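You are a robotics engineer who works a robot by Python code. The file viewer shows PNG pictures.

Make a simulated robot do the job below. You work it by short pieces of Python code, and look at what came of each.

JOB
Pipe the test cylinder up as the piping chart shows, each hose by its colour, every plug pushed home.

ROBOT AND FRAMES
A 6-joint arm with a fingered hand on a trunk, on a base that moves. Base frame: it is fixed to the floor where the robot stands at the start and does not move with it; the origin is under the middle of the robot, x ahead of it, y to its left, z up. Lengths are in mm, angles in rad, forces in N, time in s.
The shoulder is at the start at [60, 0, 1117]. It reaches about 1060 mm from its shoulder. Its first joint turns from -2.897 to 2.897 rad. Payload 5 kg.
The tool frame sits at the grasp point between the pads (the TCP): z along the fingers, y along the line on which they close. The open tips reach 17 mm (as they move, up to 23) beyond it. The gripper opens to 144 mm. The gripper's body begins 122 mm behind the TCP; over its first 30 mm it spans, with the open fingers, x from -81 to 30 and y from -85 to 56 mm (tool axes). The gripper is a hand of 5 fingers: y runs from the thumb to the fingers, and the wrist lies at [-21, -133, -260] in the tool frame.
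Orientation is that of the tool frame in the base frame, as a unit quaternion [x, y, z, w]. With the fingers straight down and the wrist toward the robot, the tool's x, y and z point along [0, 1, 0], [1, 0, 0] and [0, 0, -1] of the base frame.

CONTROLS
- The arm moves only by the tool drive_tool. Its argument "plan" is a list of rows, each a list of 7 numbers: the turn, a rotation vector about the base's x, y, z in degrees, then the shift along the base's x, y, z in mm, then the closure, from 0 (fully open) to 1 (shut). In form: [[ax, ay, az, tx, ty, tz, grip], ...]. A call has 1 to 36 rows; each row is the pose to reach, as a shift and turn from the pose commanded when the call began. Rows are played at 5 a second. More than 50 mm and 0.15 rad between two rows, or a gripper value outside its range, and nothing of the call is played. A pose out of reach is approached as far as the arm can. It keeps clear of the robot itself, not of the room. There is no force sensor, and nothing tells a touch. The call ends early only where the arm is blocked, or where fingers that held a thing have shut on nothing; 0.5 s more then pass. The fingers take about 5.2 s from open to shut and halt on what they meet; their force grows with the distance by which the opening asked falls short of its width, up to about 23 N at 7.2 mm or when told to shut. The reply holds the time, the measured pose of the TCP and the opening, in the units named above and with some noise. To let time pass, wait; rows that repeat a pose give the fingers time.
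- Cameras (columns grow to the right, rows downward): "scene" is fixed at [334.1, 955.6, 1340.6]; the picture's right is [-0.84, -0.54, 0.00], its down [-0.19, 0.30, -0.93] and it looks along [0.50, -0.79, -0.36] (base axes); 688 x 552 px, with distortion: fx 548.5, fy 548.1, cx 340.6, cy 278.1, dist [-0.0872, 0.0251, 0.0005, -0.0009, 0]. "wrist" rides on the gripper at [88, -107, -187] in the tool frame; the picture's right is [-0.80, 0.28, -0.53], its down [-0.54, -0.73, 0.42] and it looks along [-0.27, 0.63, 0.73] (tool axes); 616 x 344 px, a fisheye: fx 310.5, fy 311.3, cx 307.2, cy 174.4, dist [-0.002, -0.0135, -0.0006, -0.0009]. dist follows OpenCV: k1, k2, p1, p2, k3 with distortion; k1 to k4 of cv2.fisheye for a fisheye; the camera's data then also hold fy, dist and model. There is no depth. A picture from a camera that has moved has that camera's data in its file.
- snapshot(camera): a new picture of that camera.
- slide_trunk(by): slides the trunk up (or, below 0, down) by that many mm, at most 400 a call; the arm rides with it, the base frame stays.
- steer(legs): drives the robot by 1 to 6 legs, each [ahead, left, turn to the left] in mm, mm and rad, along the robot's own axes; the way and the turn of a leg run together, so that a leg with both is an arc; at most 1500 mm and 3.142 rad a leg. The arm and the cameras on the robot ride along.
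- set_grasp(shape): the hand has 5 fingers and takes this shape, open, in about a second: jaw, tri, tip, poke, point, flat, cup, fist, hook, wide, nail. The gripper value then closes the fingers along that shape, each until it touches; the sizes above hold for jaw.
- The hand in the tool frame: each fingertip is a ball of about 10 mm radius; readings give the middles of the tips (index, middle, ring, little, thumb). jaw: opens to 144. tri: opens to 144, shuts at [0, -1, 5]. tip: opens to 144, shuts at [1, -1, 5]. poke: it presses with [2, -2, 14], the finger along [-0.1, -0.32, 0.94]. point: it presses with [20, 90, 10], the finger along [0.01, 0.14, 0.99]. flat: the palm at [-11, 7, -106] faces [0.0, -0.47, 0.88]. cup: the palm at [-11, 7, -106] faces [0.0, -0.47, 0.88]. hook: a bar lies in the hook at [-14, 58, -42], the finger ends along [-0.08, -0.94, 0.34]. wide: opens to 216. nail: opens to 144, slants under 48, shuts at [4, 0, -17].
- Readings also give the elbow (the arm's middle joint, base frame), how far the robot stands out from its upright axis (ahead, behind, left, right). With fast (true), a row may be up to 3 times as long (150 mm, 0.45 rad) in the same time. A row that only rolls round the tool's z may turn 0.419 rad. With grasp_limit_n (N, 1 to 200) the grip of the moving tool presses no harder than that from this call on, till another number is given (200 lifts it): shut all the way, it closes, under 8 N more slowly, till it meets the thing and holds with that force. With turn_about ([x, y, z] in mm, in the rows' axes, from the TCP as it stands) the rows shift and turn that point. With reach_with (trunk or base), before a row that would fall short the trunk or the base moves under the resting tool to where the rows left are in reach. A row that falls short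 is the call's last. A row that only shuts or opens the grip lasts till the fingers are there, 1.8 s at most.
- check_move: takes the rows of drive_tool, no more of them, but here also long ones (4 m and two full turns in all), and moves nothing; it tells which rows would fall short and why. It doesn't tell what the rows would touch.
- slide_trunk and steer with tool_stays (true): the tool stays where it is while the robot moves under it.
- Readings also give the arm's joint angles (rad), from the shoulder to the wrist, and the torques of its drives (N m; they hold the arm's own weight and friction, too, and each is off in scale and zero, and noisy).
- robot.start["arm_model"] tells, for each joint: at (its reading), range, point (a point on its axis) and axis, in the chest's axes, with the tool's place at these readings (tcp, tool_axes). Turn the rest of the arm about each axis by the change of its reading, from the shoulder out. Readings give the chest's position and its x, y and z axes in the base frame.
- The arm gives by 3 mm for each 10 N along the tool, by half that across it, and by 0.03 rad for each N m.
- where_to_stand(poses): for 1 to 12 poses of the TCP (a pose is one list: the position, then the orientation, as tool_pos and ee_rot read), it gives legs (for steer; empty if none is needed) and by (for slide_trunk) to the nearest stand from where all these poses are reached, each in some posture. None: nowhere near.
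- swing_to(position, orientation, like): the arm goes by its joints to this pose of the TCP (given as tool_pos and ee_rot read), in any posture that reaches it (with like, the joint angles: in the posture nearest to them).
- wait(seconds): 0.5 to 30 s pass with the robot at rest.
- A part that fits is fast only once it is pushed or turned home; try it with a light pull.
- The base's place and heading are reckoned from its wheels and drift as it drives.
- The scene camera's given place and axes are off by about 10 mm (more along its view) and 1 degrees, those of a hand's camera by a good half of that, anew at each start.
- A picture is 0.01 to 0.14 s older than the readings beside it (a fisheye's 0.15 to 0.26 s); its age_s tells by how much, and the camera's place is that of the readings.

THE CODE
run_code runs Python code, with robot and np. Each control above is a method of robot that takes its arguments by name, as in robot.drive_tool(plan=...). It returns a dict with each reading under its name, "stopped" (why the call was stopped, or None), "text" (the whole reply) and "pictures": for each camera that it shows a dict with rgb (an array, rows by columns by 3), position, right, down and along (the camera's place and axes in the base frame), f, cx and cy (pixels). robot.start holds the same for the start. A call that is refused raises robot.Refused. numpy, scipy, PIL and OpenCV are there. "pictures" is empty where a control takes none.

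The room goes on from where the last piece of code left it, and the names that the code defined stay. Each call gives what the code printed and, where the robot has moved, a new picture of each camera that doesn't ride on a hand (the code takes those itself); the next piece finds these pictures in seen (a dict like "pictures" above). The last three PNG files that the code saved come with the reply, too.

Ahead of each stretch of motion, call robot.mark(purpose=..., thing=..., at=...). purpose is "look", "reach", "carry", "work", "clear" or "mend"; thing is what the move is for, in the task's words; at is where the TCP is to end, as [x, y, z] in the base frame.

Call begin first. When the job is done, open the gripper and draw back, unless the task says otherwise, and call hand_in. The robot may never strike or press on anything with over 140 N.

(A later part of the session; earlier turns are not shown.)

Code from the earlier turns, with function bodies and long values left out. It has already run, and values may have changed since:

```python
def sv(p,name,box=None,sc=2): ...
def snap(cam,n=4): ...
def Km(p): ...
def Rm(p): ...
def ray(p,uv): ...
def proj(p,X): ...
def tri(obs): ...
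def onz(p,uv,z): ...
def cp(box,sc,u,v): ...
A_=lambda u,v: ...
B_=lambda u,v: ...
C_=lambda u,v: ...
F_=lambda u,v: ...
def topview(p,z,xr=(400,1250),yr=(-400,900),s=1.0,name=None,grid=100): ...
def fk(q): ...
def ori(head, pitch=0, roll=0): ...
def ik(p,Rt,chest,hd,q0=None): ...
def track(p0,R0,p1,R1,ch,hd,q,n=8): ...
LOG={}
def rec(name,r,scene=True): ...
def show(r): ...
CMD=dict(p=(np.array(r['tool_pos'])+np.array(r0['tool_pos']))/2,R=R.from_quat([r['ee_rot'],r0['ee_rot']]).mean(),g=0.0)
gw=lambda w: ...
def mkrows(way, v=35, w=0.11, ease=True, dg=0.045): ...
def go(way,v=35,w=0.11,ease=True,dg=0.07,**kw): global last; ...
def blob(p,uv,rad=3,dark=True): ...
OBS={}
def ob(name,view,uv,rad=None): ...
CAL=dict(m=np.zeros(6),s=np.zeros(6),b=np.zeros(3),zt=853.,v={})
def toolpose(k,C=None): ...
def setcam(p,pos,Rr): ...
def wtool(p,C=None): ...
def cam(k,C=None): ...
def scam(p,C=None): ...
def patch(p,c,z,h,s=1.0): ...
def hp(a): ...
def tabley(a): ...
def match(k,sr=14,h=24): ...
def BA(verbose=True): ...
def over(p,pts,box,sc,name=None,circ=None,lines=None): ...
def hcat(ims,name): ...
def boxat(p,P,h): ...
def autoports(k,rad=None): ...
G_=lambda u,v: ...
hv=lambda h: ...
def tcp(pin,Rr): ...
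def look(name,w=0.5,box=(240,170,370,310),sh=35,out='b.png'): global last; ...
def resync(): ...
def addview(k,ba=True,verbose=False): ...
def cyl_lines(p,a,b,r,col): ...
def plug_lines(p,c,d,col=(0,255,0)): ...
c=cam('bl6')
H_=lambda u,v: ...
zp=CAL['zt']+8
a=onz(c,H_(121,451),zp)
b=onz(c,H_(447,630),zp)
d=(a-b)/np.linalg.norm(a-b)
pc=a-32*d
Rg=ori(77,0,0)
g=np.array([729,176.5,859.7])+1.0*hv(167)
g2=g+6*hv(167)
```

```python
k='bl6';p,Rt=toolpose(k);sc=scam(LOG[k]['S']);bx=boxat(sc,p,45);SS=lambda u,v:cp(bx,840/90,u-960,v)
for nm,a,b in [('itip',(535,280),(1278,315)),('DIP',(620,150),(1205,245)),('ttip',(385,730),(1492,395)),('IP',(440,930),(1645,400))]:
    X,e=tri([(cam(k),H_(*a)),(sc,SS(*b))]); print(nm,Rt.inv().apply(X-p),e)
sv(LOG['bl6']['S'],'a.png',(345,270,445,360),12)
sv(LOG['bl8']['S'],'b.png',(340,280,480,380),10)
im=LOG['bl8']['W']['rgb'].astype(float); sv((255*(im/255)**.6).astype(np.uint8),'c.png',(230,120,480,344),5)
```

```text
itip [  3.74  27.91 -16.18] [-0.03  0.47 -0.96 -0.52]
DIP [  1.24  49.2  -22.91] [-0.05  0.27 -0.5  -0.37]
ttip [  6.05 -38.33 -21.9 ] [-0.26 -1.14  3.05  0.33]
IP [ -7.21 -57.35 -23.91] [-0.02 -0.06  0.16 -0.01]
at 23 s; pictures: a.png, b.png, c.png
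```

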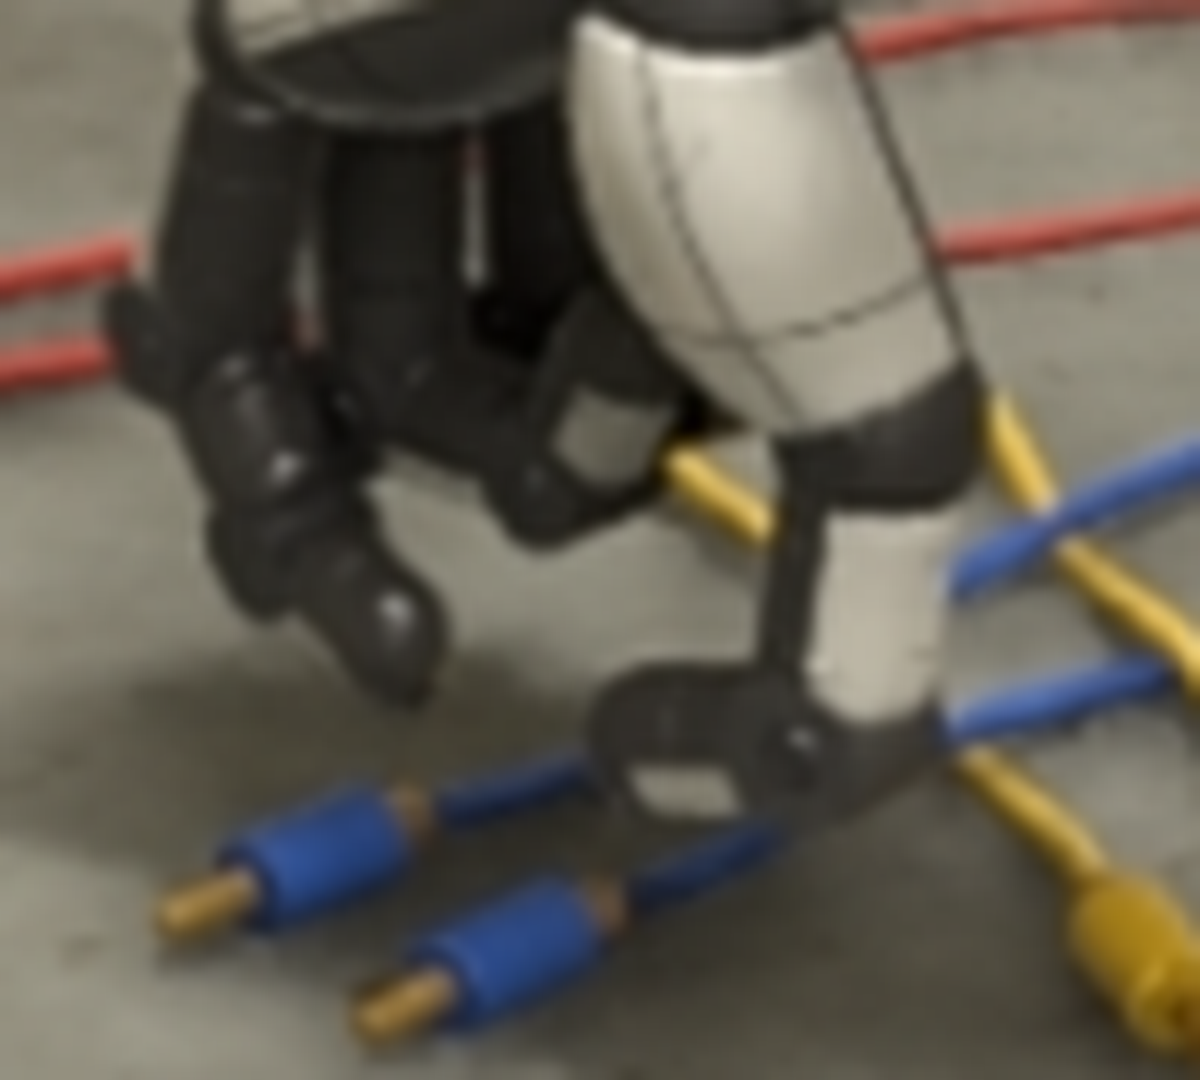

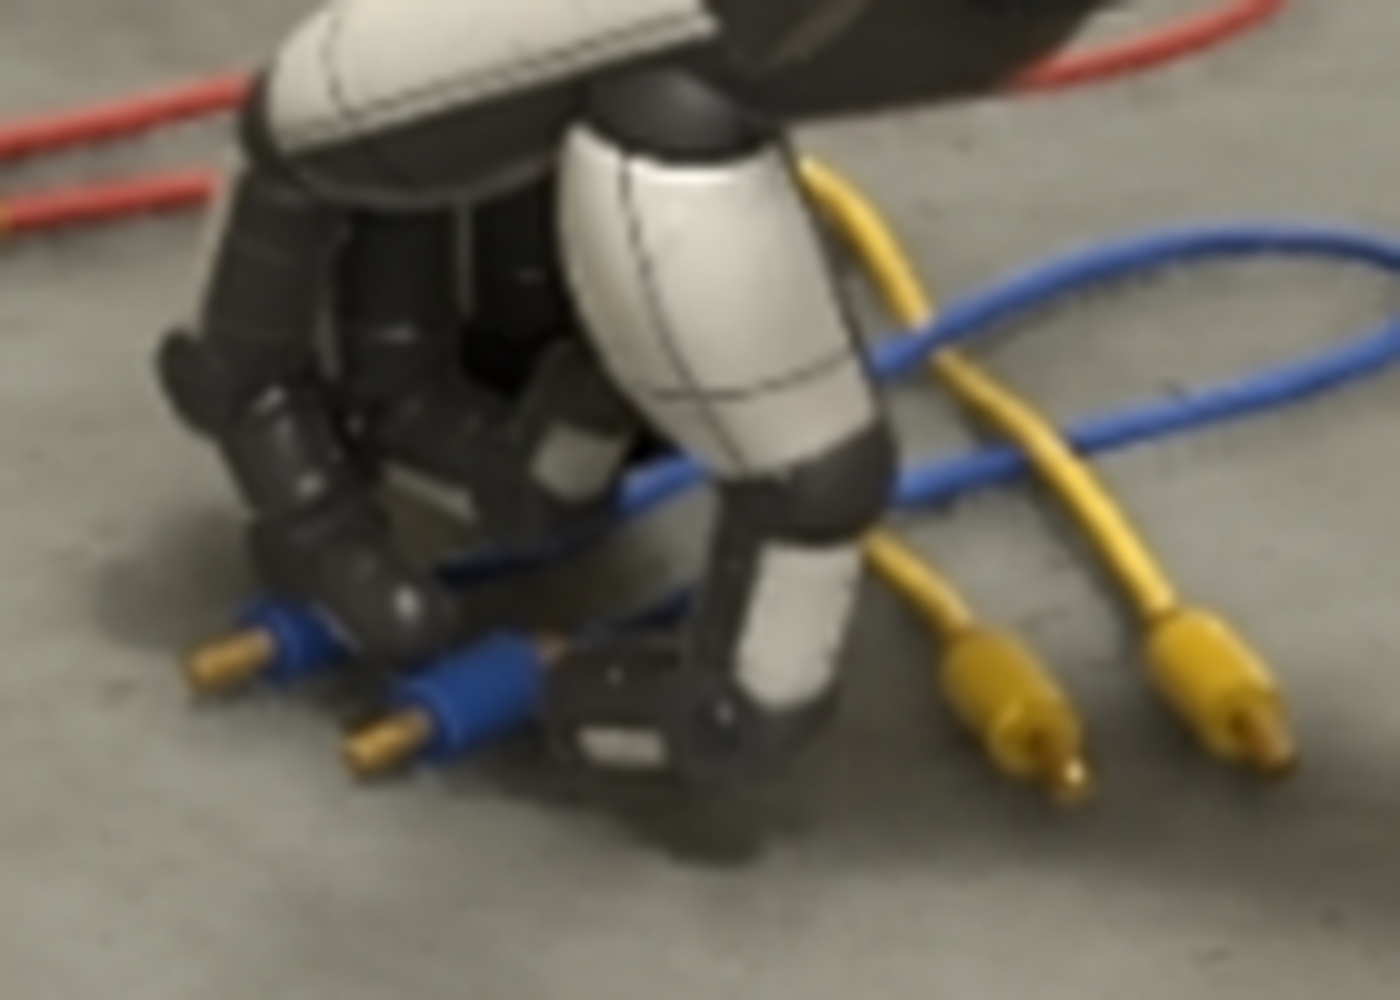

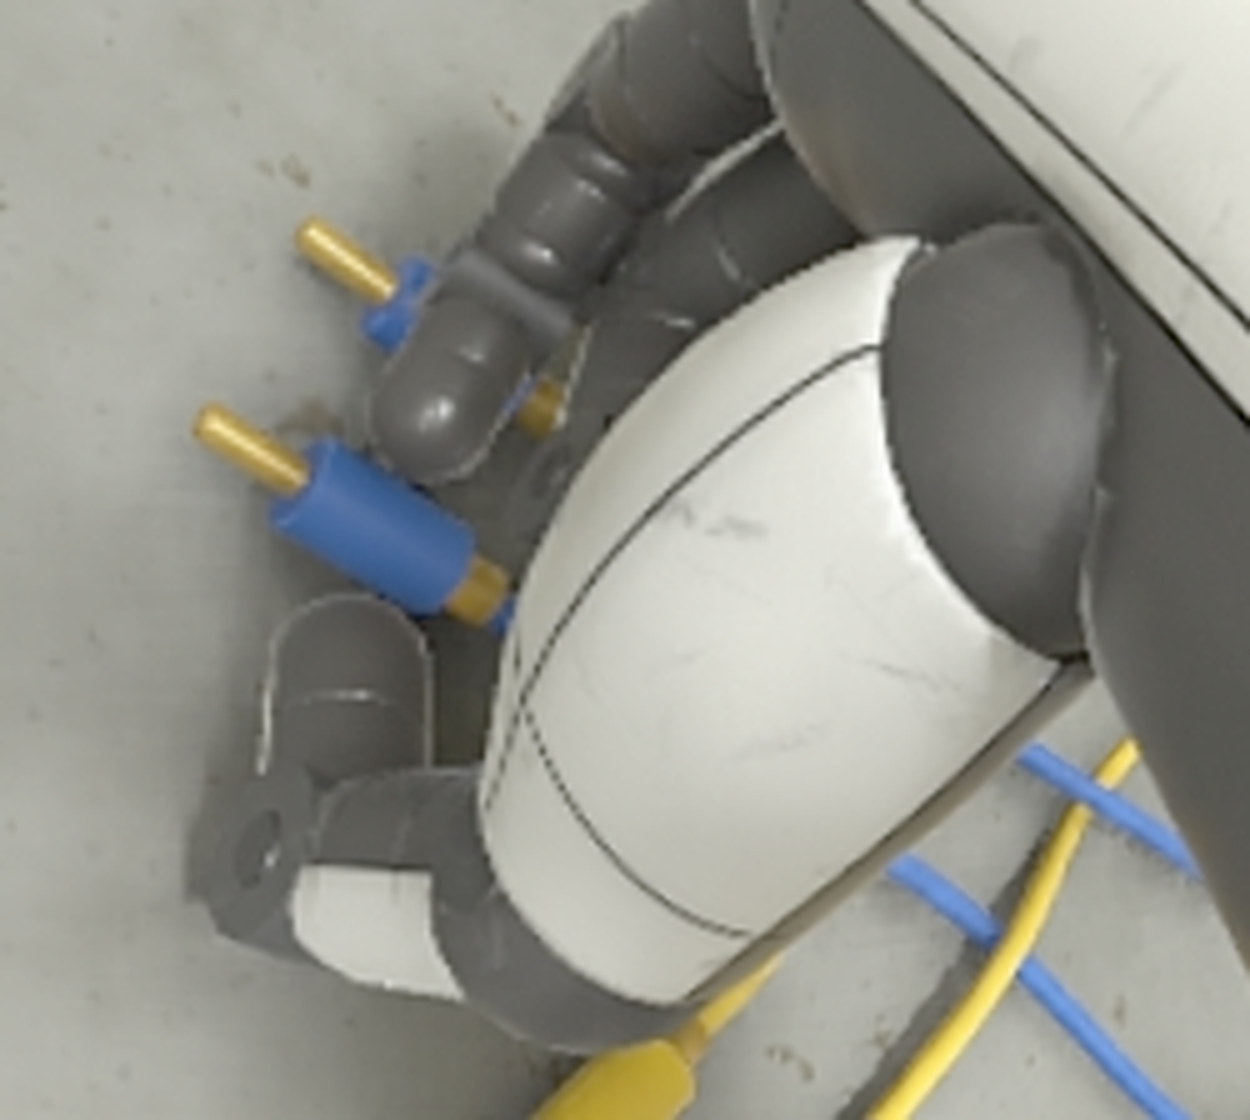

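```python
n_=hv(167); Rg2=ori(86,0,0); g3=g+32*n_-3*hv(77)
go([(tcp(g2+[0,0,9]-1.5*n_,Rg),Rg,None),(tcp(g2+[0,0,9]+10*n_,Rg),ori(80),None),(tcp(g3+[0,0,7],Rg2),Rg2,None),(tcp(g3,Rg2),Rg2,None)],v=9)
look('bl9',box=(250,150,410,310),sh=45)
```

```text
t 24.1 pos [696.3, 176.8, 848.9] q [0.73, 0.683, 0.002, 0.002] w 25.1 stop None
 tips [3.4, 22.7, -15.5] [3.2, -24.3, -18.1] j [0.471, -0.204, 0.0, 2.414, 0.103, 0.33, -0.33] tq [0.37, -12.32, 0.33, -16.69, 0.21, -1.87, 0.12] chest [187.7, 194.2, 967.6]
 rows 6 err [ 0.37 -0.71  1.2 ] [-0.01 -0.32  0.19]
t 24.7 pos [696.5, 176.9, 848.8] q [0.73, 0.683, 0.002, 0.002] w 23.6 stop None
 tips [4.5, 22.9, -14.2] [3.2, -24.3, -18.1] j [0.469, -0.202, 0.0, 2.414, 0.101, 0.33, -0.328] tq [0.29, -12.76, 0.92, -16.06, 0.19, -1.84, 0.21] chest [187.7, 194.2, 967.6]
pinch at [696.67 180.4  860.8 ] cmd [696.17 181.   859.7 ]
at 25 s; pictures: scene, b.png
```

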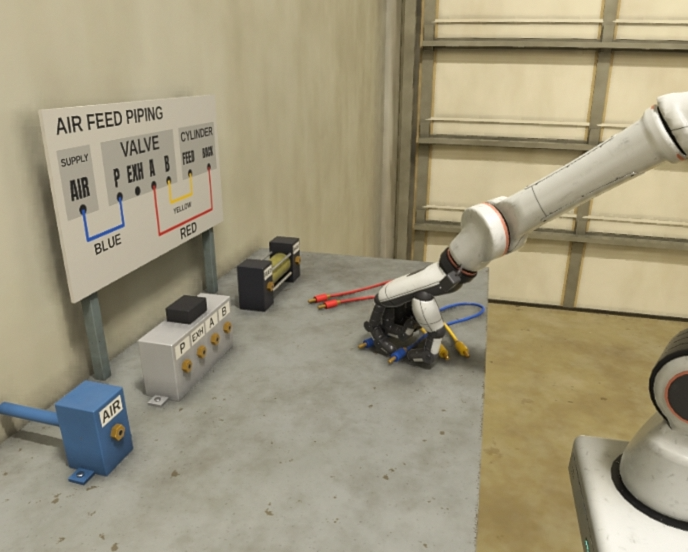

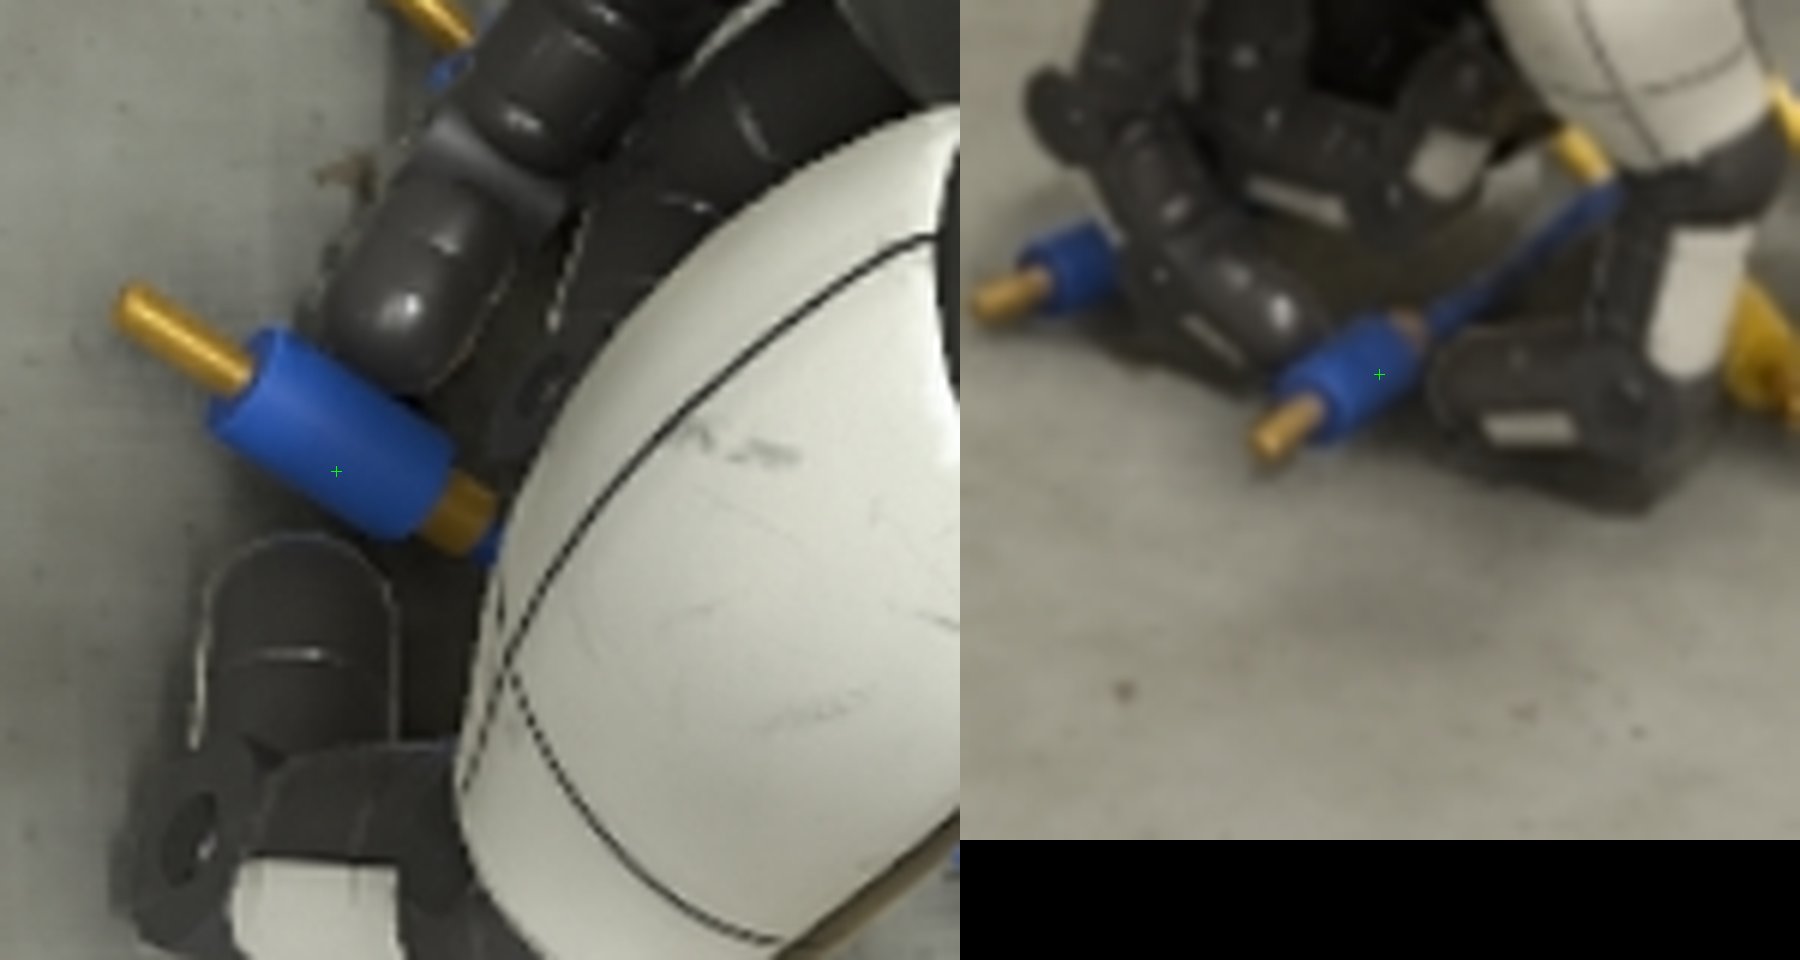

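```python
Rg2=ori(86,0,-3); g4=g3+[0,0,-2.5]-2.5*hv(176)
go([(tcp(g4,Rg2),Rg2,None)])
go([(None,None,1.0)],dg=1,grasp_limit_n=5)
look('bl10',box=(250,150,410,310),sh=45)
```

```text
t 25.3 pos [699.8, 178.5, 845.2] q [0.73, 0.683, 0.019, 0.021] w 24.5 stop None
 tips [3.9, 21.6, -15.5] [3.2, -24.3, -18.1] j [0.469, -0.215, 0.0, 2.454, 0.199, 0.241, -0.379] tq [0.24, -13.09, 1.44, -16.22, 0.2, -1.99, 0.15] chest [187.6, 194.2, 967.6]
 rows 1 err [ 0.75  1.21 -0.02] [-0.07 -0.24  0.19]
t 26.7 pos [699.6, 178.6, 845.1] q [0.731, 0.682, 0.019, 0.02] w 10.5 stop None
 tips [4.9, 14.8, -15.3] [3.4, -18.6, -17.8] j [0.469, -0.215, 0.0, 2.454, 0.201, 0.241, -0.38] tq [0.02, -12.4, 1.19, -16.36, 0.23, -1.92, 0.24] chest [187.7, 194.2, 967.6]
 rows 1 err [ 0.55  1.31 -0.12] [ 0.02 -0.16  0.03]
t 27.2 pos [699.6, 178.7, 845.2] q [0.73, 0.683, 0.019, 0.02] w 9.8 stop None
 tips [4.2, 14.5, -15.7] [3.4, -18.6, -17.8] j [0.469, -0.215, 0.0, 2.454, 0.201, 0.241, -0.38] tq [0.65, -12.46, 1.49, -16.11, 0.23, -1.95, 0.11] chest [187.7, 194.2, 967.6]
pinch at [699.18 182.24 857.18] cmd [698.66 180.83 857.2 ]
at 27 s; pictures: scene, b.png
```

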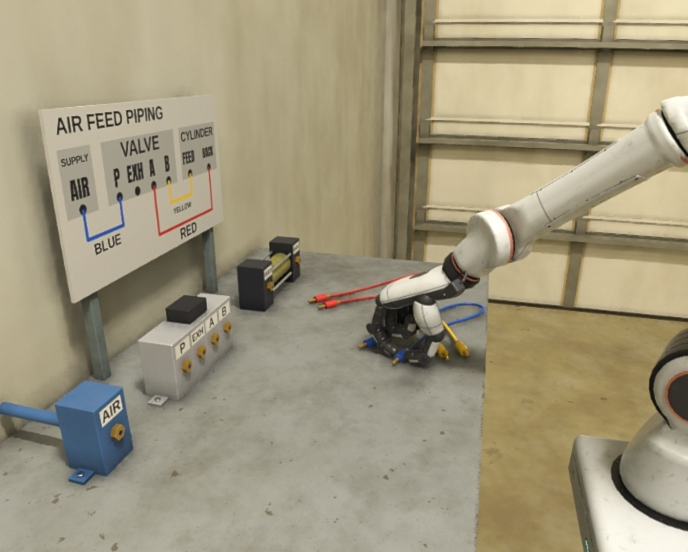

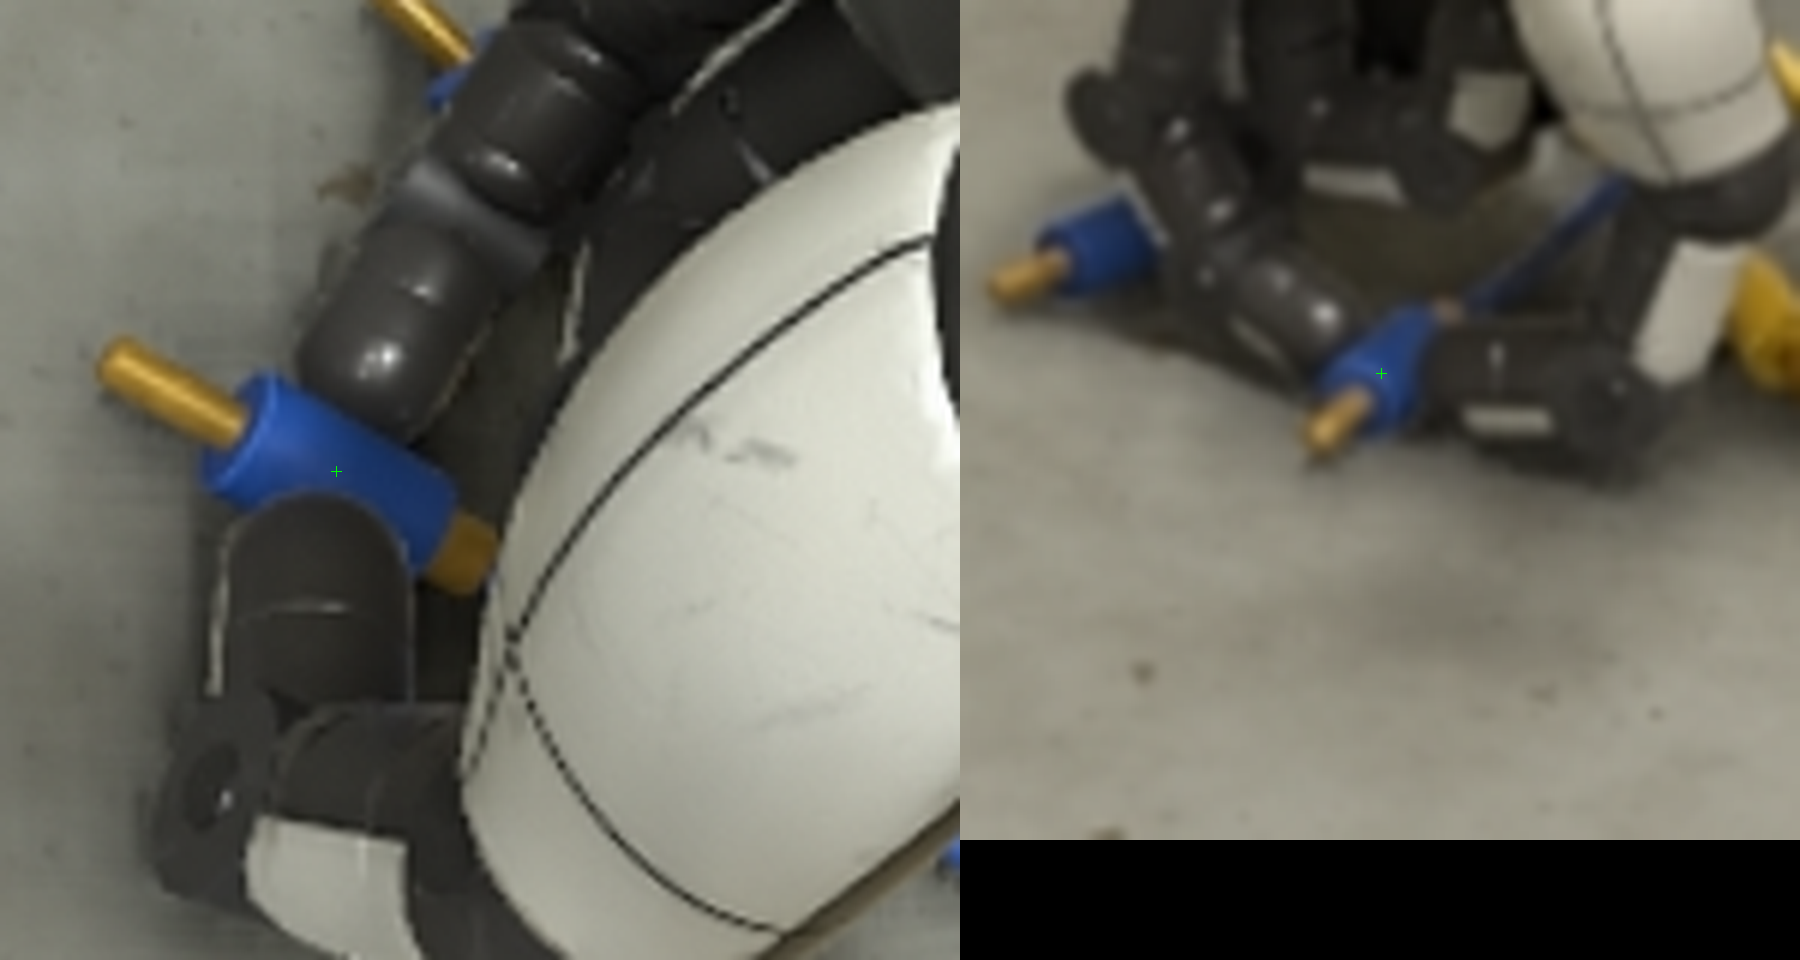

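```python
PIN=np.array([3.8,-1.5,-13.5])
pinp=lambda:CMD['p']+CMD['R'].apply(PIN)
def W_(pin,Rr,g=None): return (tcp(pin,Rr),Rr,g)
robot.mark(purpose='carry',thing='blue hose plug, over the yellow end to undo the weave',at=[598,157,846])
p=pinp()
go([W_(p+[0,0,16],CMD['R']),W_([680,181,900],ori(95,0,0)),W_([635,176,903],ori(115,0,0)),W_([595,158,888],ori(130,0,-3))],v=14)
look('bl11',box=(250,150,410,310),sh=55)
sv(LOG['bl11']['W'],'a.png')
```

```text
t 30.1 pos [599.9, 156.3, 875.5] q [0.423, 0.906, 0.024, 0.013] w 9.4 stop None
 tips [4.2, 14.5, -15.7] [3.1, -17.7, -18.2] j [0.897, -0.284, 0.0, 2.429, 0.548, 1.122, -2.077] tq [0.24, -9.31, 1.23, -15.09, 2.0, 1.23, 0.06] chest [187.6, 194.1, 967.6]
 rows 12 err [ 0.77 -0.21  0.9 ] [-0.06 -0.21 -0.06]
t 30.6 pos [599.7, 156.3, 875.9] q [0.424, 0.905, 0.023, 0.012] w 9.4 stop None
 tips [4.2, 14.5, -15.7] [3.1, -17.7, -18.2] j [0.895, -0.286, 0.0, 2.428, 0.543, 1.124, -2.07] tq [-0.44, -10.05, 1.46, -15.88, 1.96, 1.01, 0.2] chest [187.5, 194.1, 967.6]
pinch at [595.57 157.83 889.3 ] cmd [595. 158. 888.]
at 31 s; pictures: scene, b.png, a.png
```

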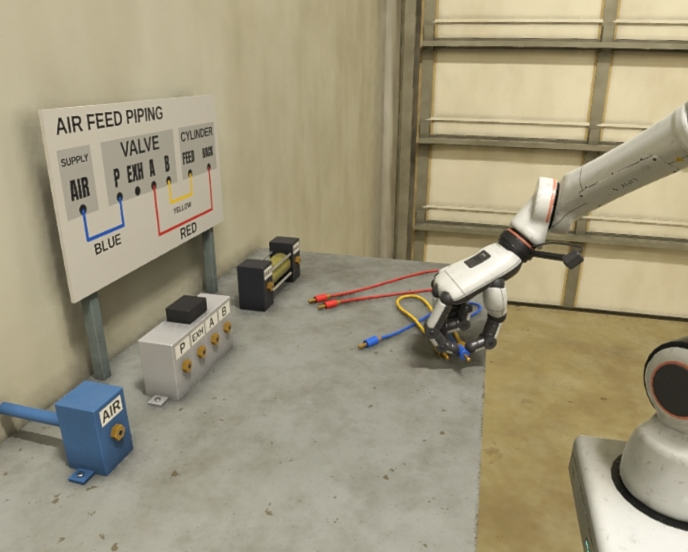

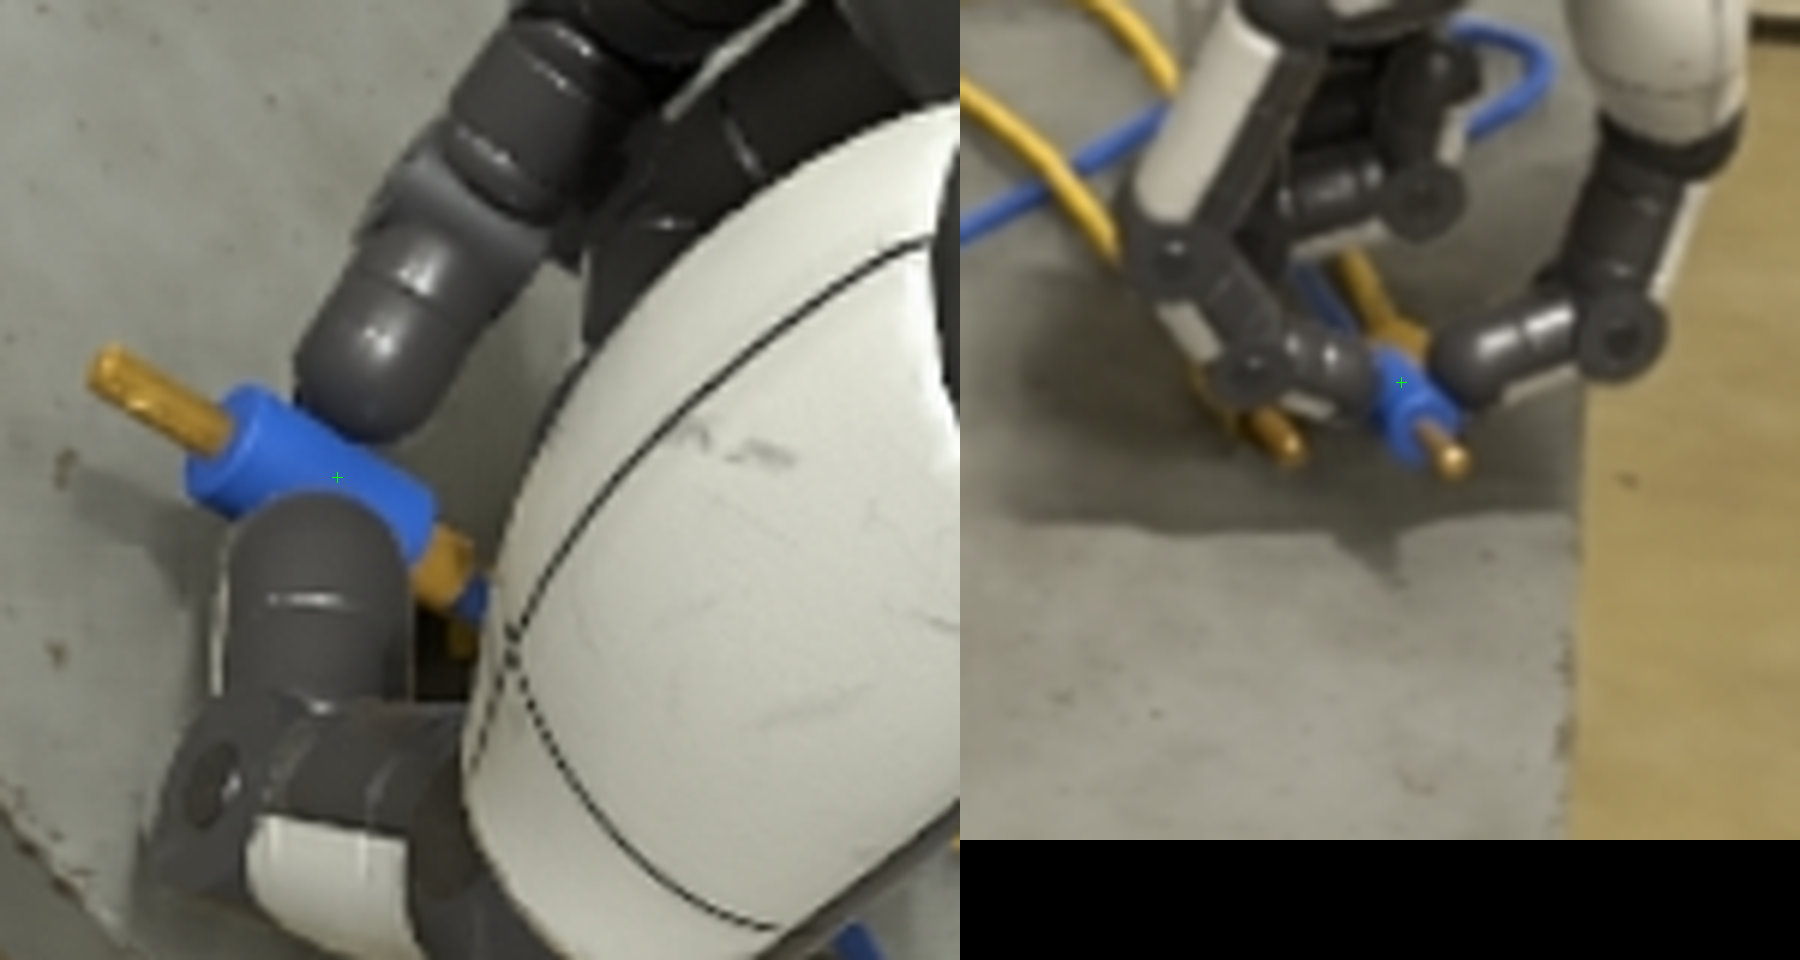

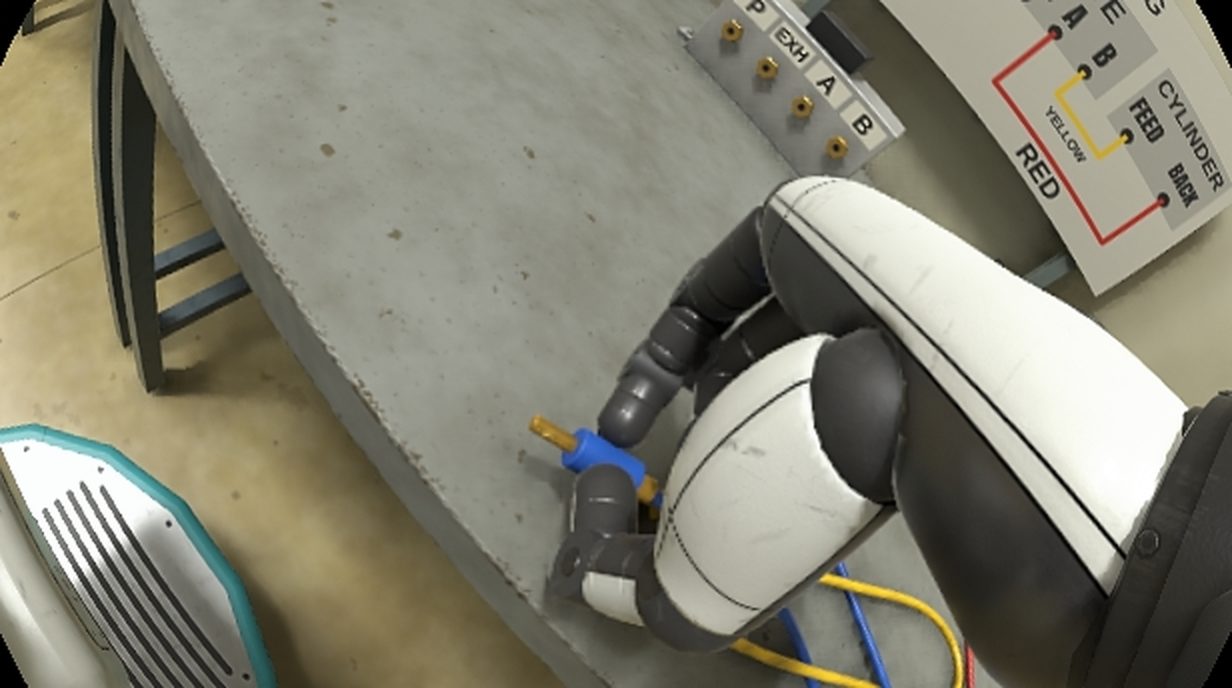

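```python
addview('bl11')
go([W_([596,160,860],ori(128,0,-3))],v=10)
go([W_([596,160,858.7],ori(128,0,-3))],grasp_limit_n=20)
look('bl12',box=(250,150,410,310),sh=55)
```

```text
matches 24 ['P', 'EXH', 'A', 'B'] dv [-0.12  1.06  0.4   0.93 -0.77  0.01] m [-3.85 -4.58 -6.53  2.37 -5.44 -5.4 ] zt 849.9
t 31.5 pos [600.4, 159.0, 848.2] q [0.436, 0.899, 0.024, 0.009] w 9.8 stop None
 tips [4.2, 14.5, -15.7] [3.1, -17.7, -18.2] j [0.887, -0.244, 0.0, 2.47, 0.621, 1.037, -2.093] tq [0.18, -8.53, 0.15, -13.53, 1.63, 0.88, 0.03] chest [187.5, 194.0, 967.7]
 rows 3 err [0.32 0.64 1.6 ] [0.17 0.23 0.26]
t 32.2 pos [599.8, 158.6, 847.8] q [0.436, 0.9, 0.023, 0.011] w 9.7 stop None
 tips [3.9, 12.7, -16.0] [3.1, -17.7, -18.2] j [0.887, -0.244, 0.0, 2.471, 0.625, 1.033, -2.098] tq [0.53, -8.39, 1.25, -13.05, 1.55, 0.74, -0.02] chest [187.3, 194.1, 967.7]
 rows 1 err [-0.28  0.24  2.5 ] [-0.04  0.07  0.31]
t 32.7 pos [599.8, 158.6, 847.6] q [0.437, 0.899, 0.023, 0.011] w 9.6 stop None
 tips [5.1, 13.1, -16.2] [3.0, -16.3, -18.8] j [0.887, -0.243, 0.0, 2.471, 0.627, 1.033, -2.098] tq [0.02, -8.48, 1.0, -13.35, 1.49, 0.97, 0.08] chest [187.4, 194.0, 967.6]
pinch at [595.74 160.23 861.01] cmd [596.  160.  858.7]
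at 33 s; pictures: scene, b.png
```

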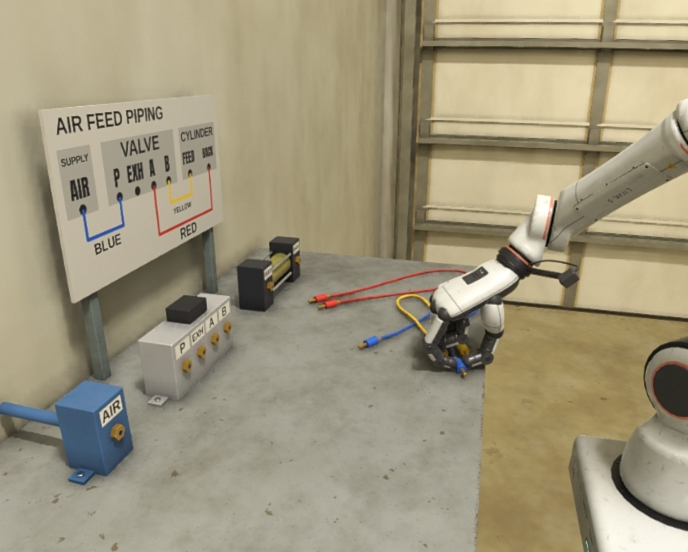

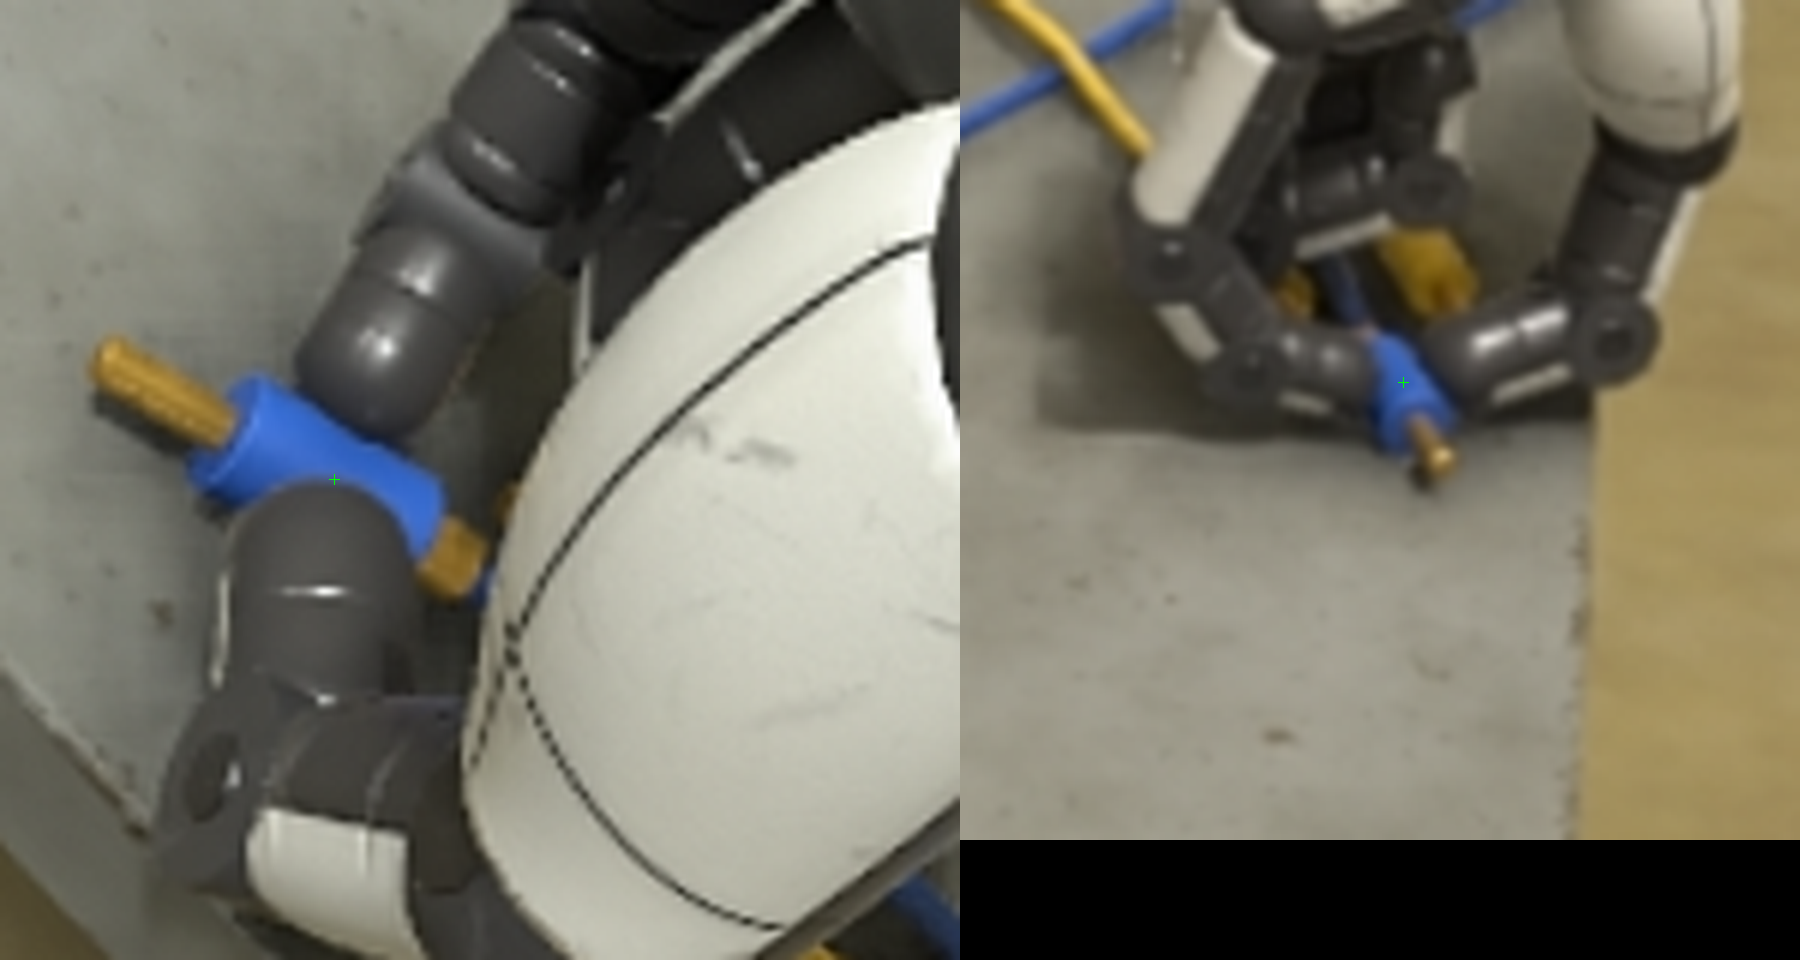

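```python
robot.mark(purpose='clear',thing='blue hose plug',at=[600,158,875])
go([(None,None,gw(25))],dg=1,grasp_limit_n=5)
robot.mark(purpose='reach',thing='yellow hose plug',at=[647,125,855])
go([W_([596,160,880],ori(128,0,-3)),W_([644,126,895],ori(131,0,0))],v=14)
look('y1',box=(200,130,410,310),sh=65)
```

```text
t 34.4 pos [600.4, 157.8, 845.9] q [0.436, 0.9, 0.023, 0.011] w 25.3 stop None
 tips [4.3, 22.8, -16.1] [2.6, -24.2, -17.8] j [0.887, -0.241, 0.0, 2.473, 0.628, 1.03, -2.101] tq [0.41, -10.78, 0.69, -14.97, 1.98, 1.29, 0.12] chest [187.6, 194.1, 967.6]
 rows 1 err [ 0.32 -0.56  0.6 ] [-0.04  0.07  0.31]
t 36.3 pos [647.7, 125.6, 882.0] q [0.415, 0.91, 0.0, -0.003] w 25.3 stop None
 tips [4.3, 22.8, -16.1] [2.6, -24.2, -17.8] j [0.862, -0.106, 0.0, 2.227, 0.468, 1.127, -2.002] tq [0.47, -14.67, 0.93, -15.34, 2.0, 0.91, 0.05] chest [187.7, 194.0, 967.6]
 rows 7 err [0.07 1.48 0.5 ] [ 0.14  0.31 -0.03]
t 36.8 pos [648.0, 125.5, 881.7] q [0.415, 0.91, 0.001, -0.002] w 25.3 stop None
 tips [4.3, 22.8, -16.1] [2.6, -24.2, -17.8] j [0.862, -0.106, 0.0, 2.229, 0.469, 1.124, -2.004] tq [-0.01, -14.83, 0.32, -15.62, 2.03, 0.94, 0.16] chest [187.8, 194.0, 967.6]
pinch at [644.43 127.35 895.22] cmd [644. 126. 895.]
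at 37 s; pictures: scene
```

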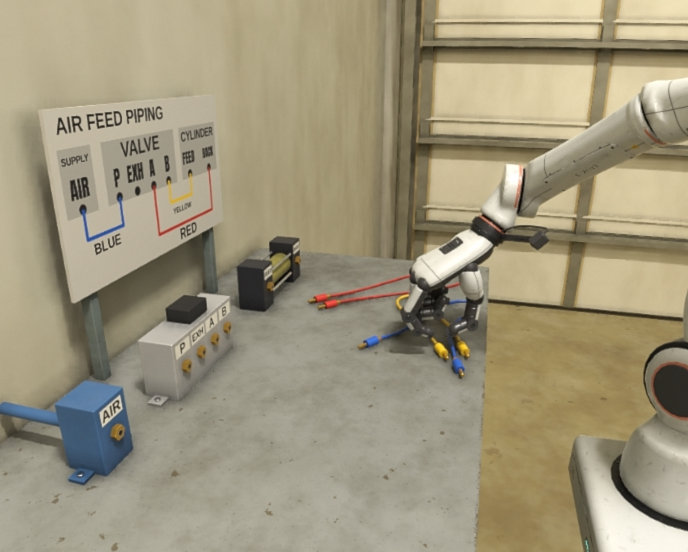

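```python
addview('y1')
sv(LOG['y1']['W'],'a.png',(200,170,400,344),6); sv(LOG['y1']['S'],'b.png',(390,290,500,390),10)
```

```text
matches 27 ['EXH', 'A', 'B'] dv [ 0.7  -0.07  0.15 -0.28 -1.08 -1.44] m [-3.64 -4.55 -6.61  2.29 -5.7  -3.72] zt 849.9
at 37 s; pictures: a.png, b.png
```

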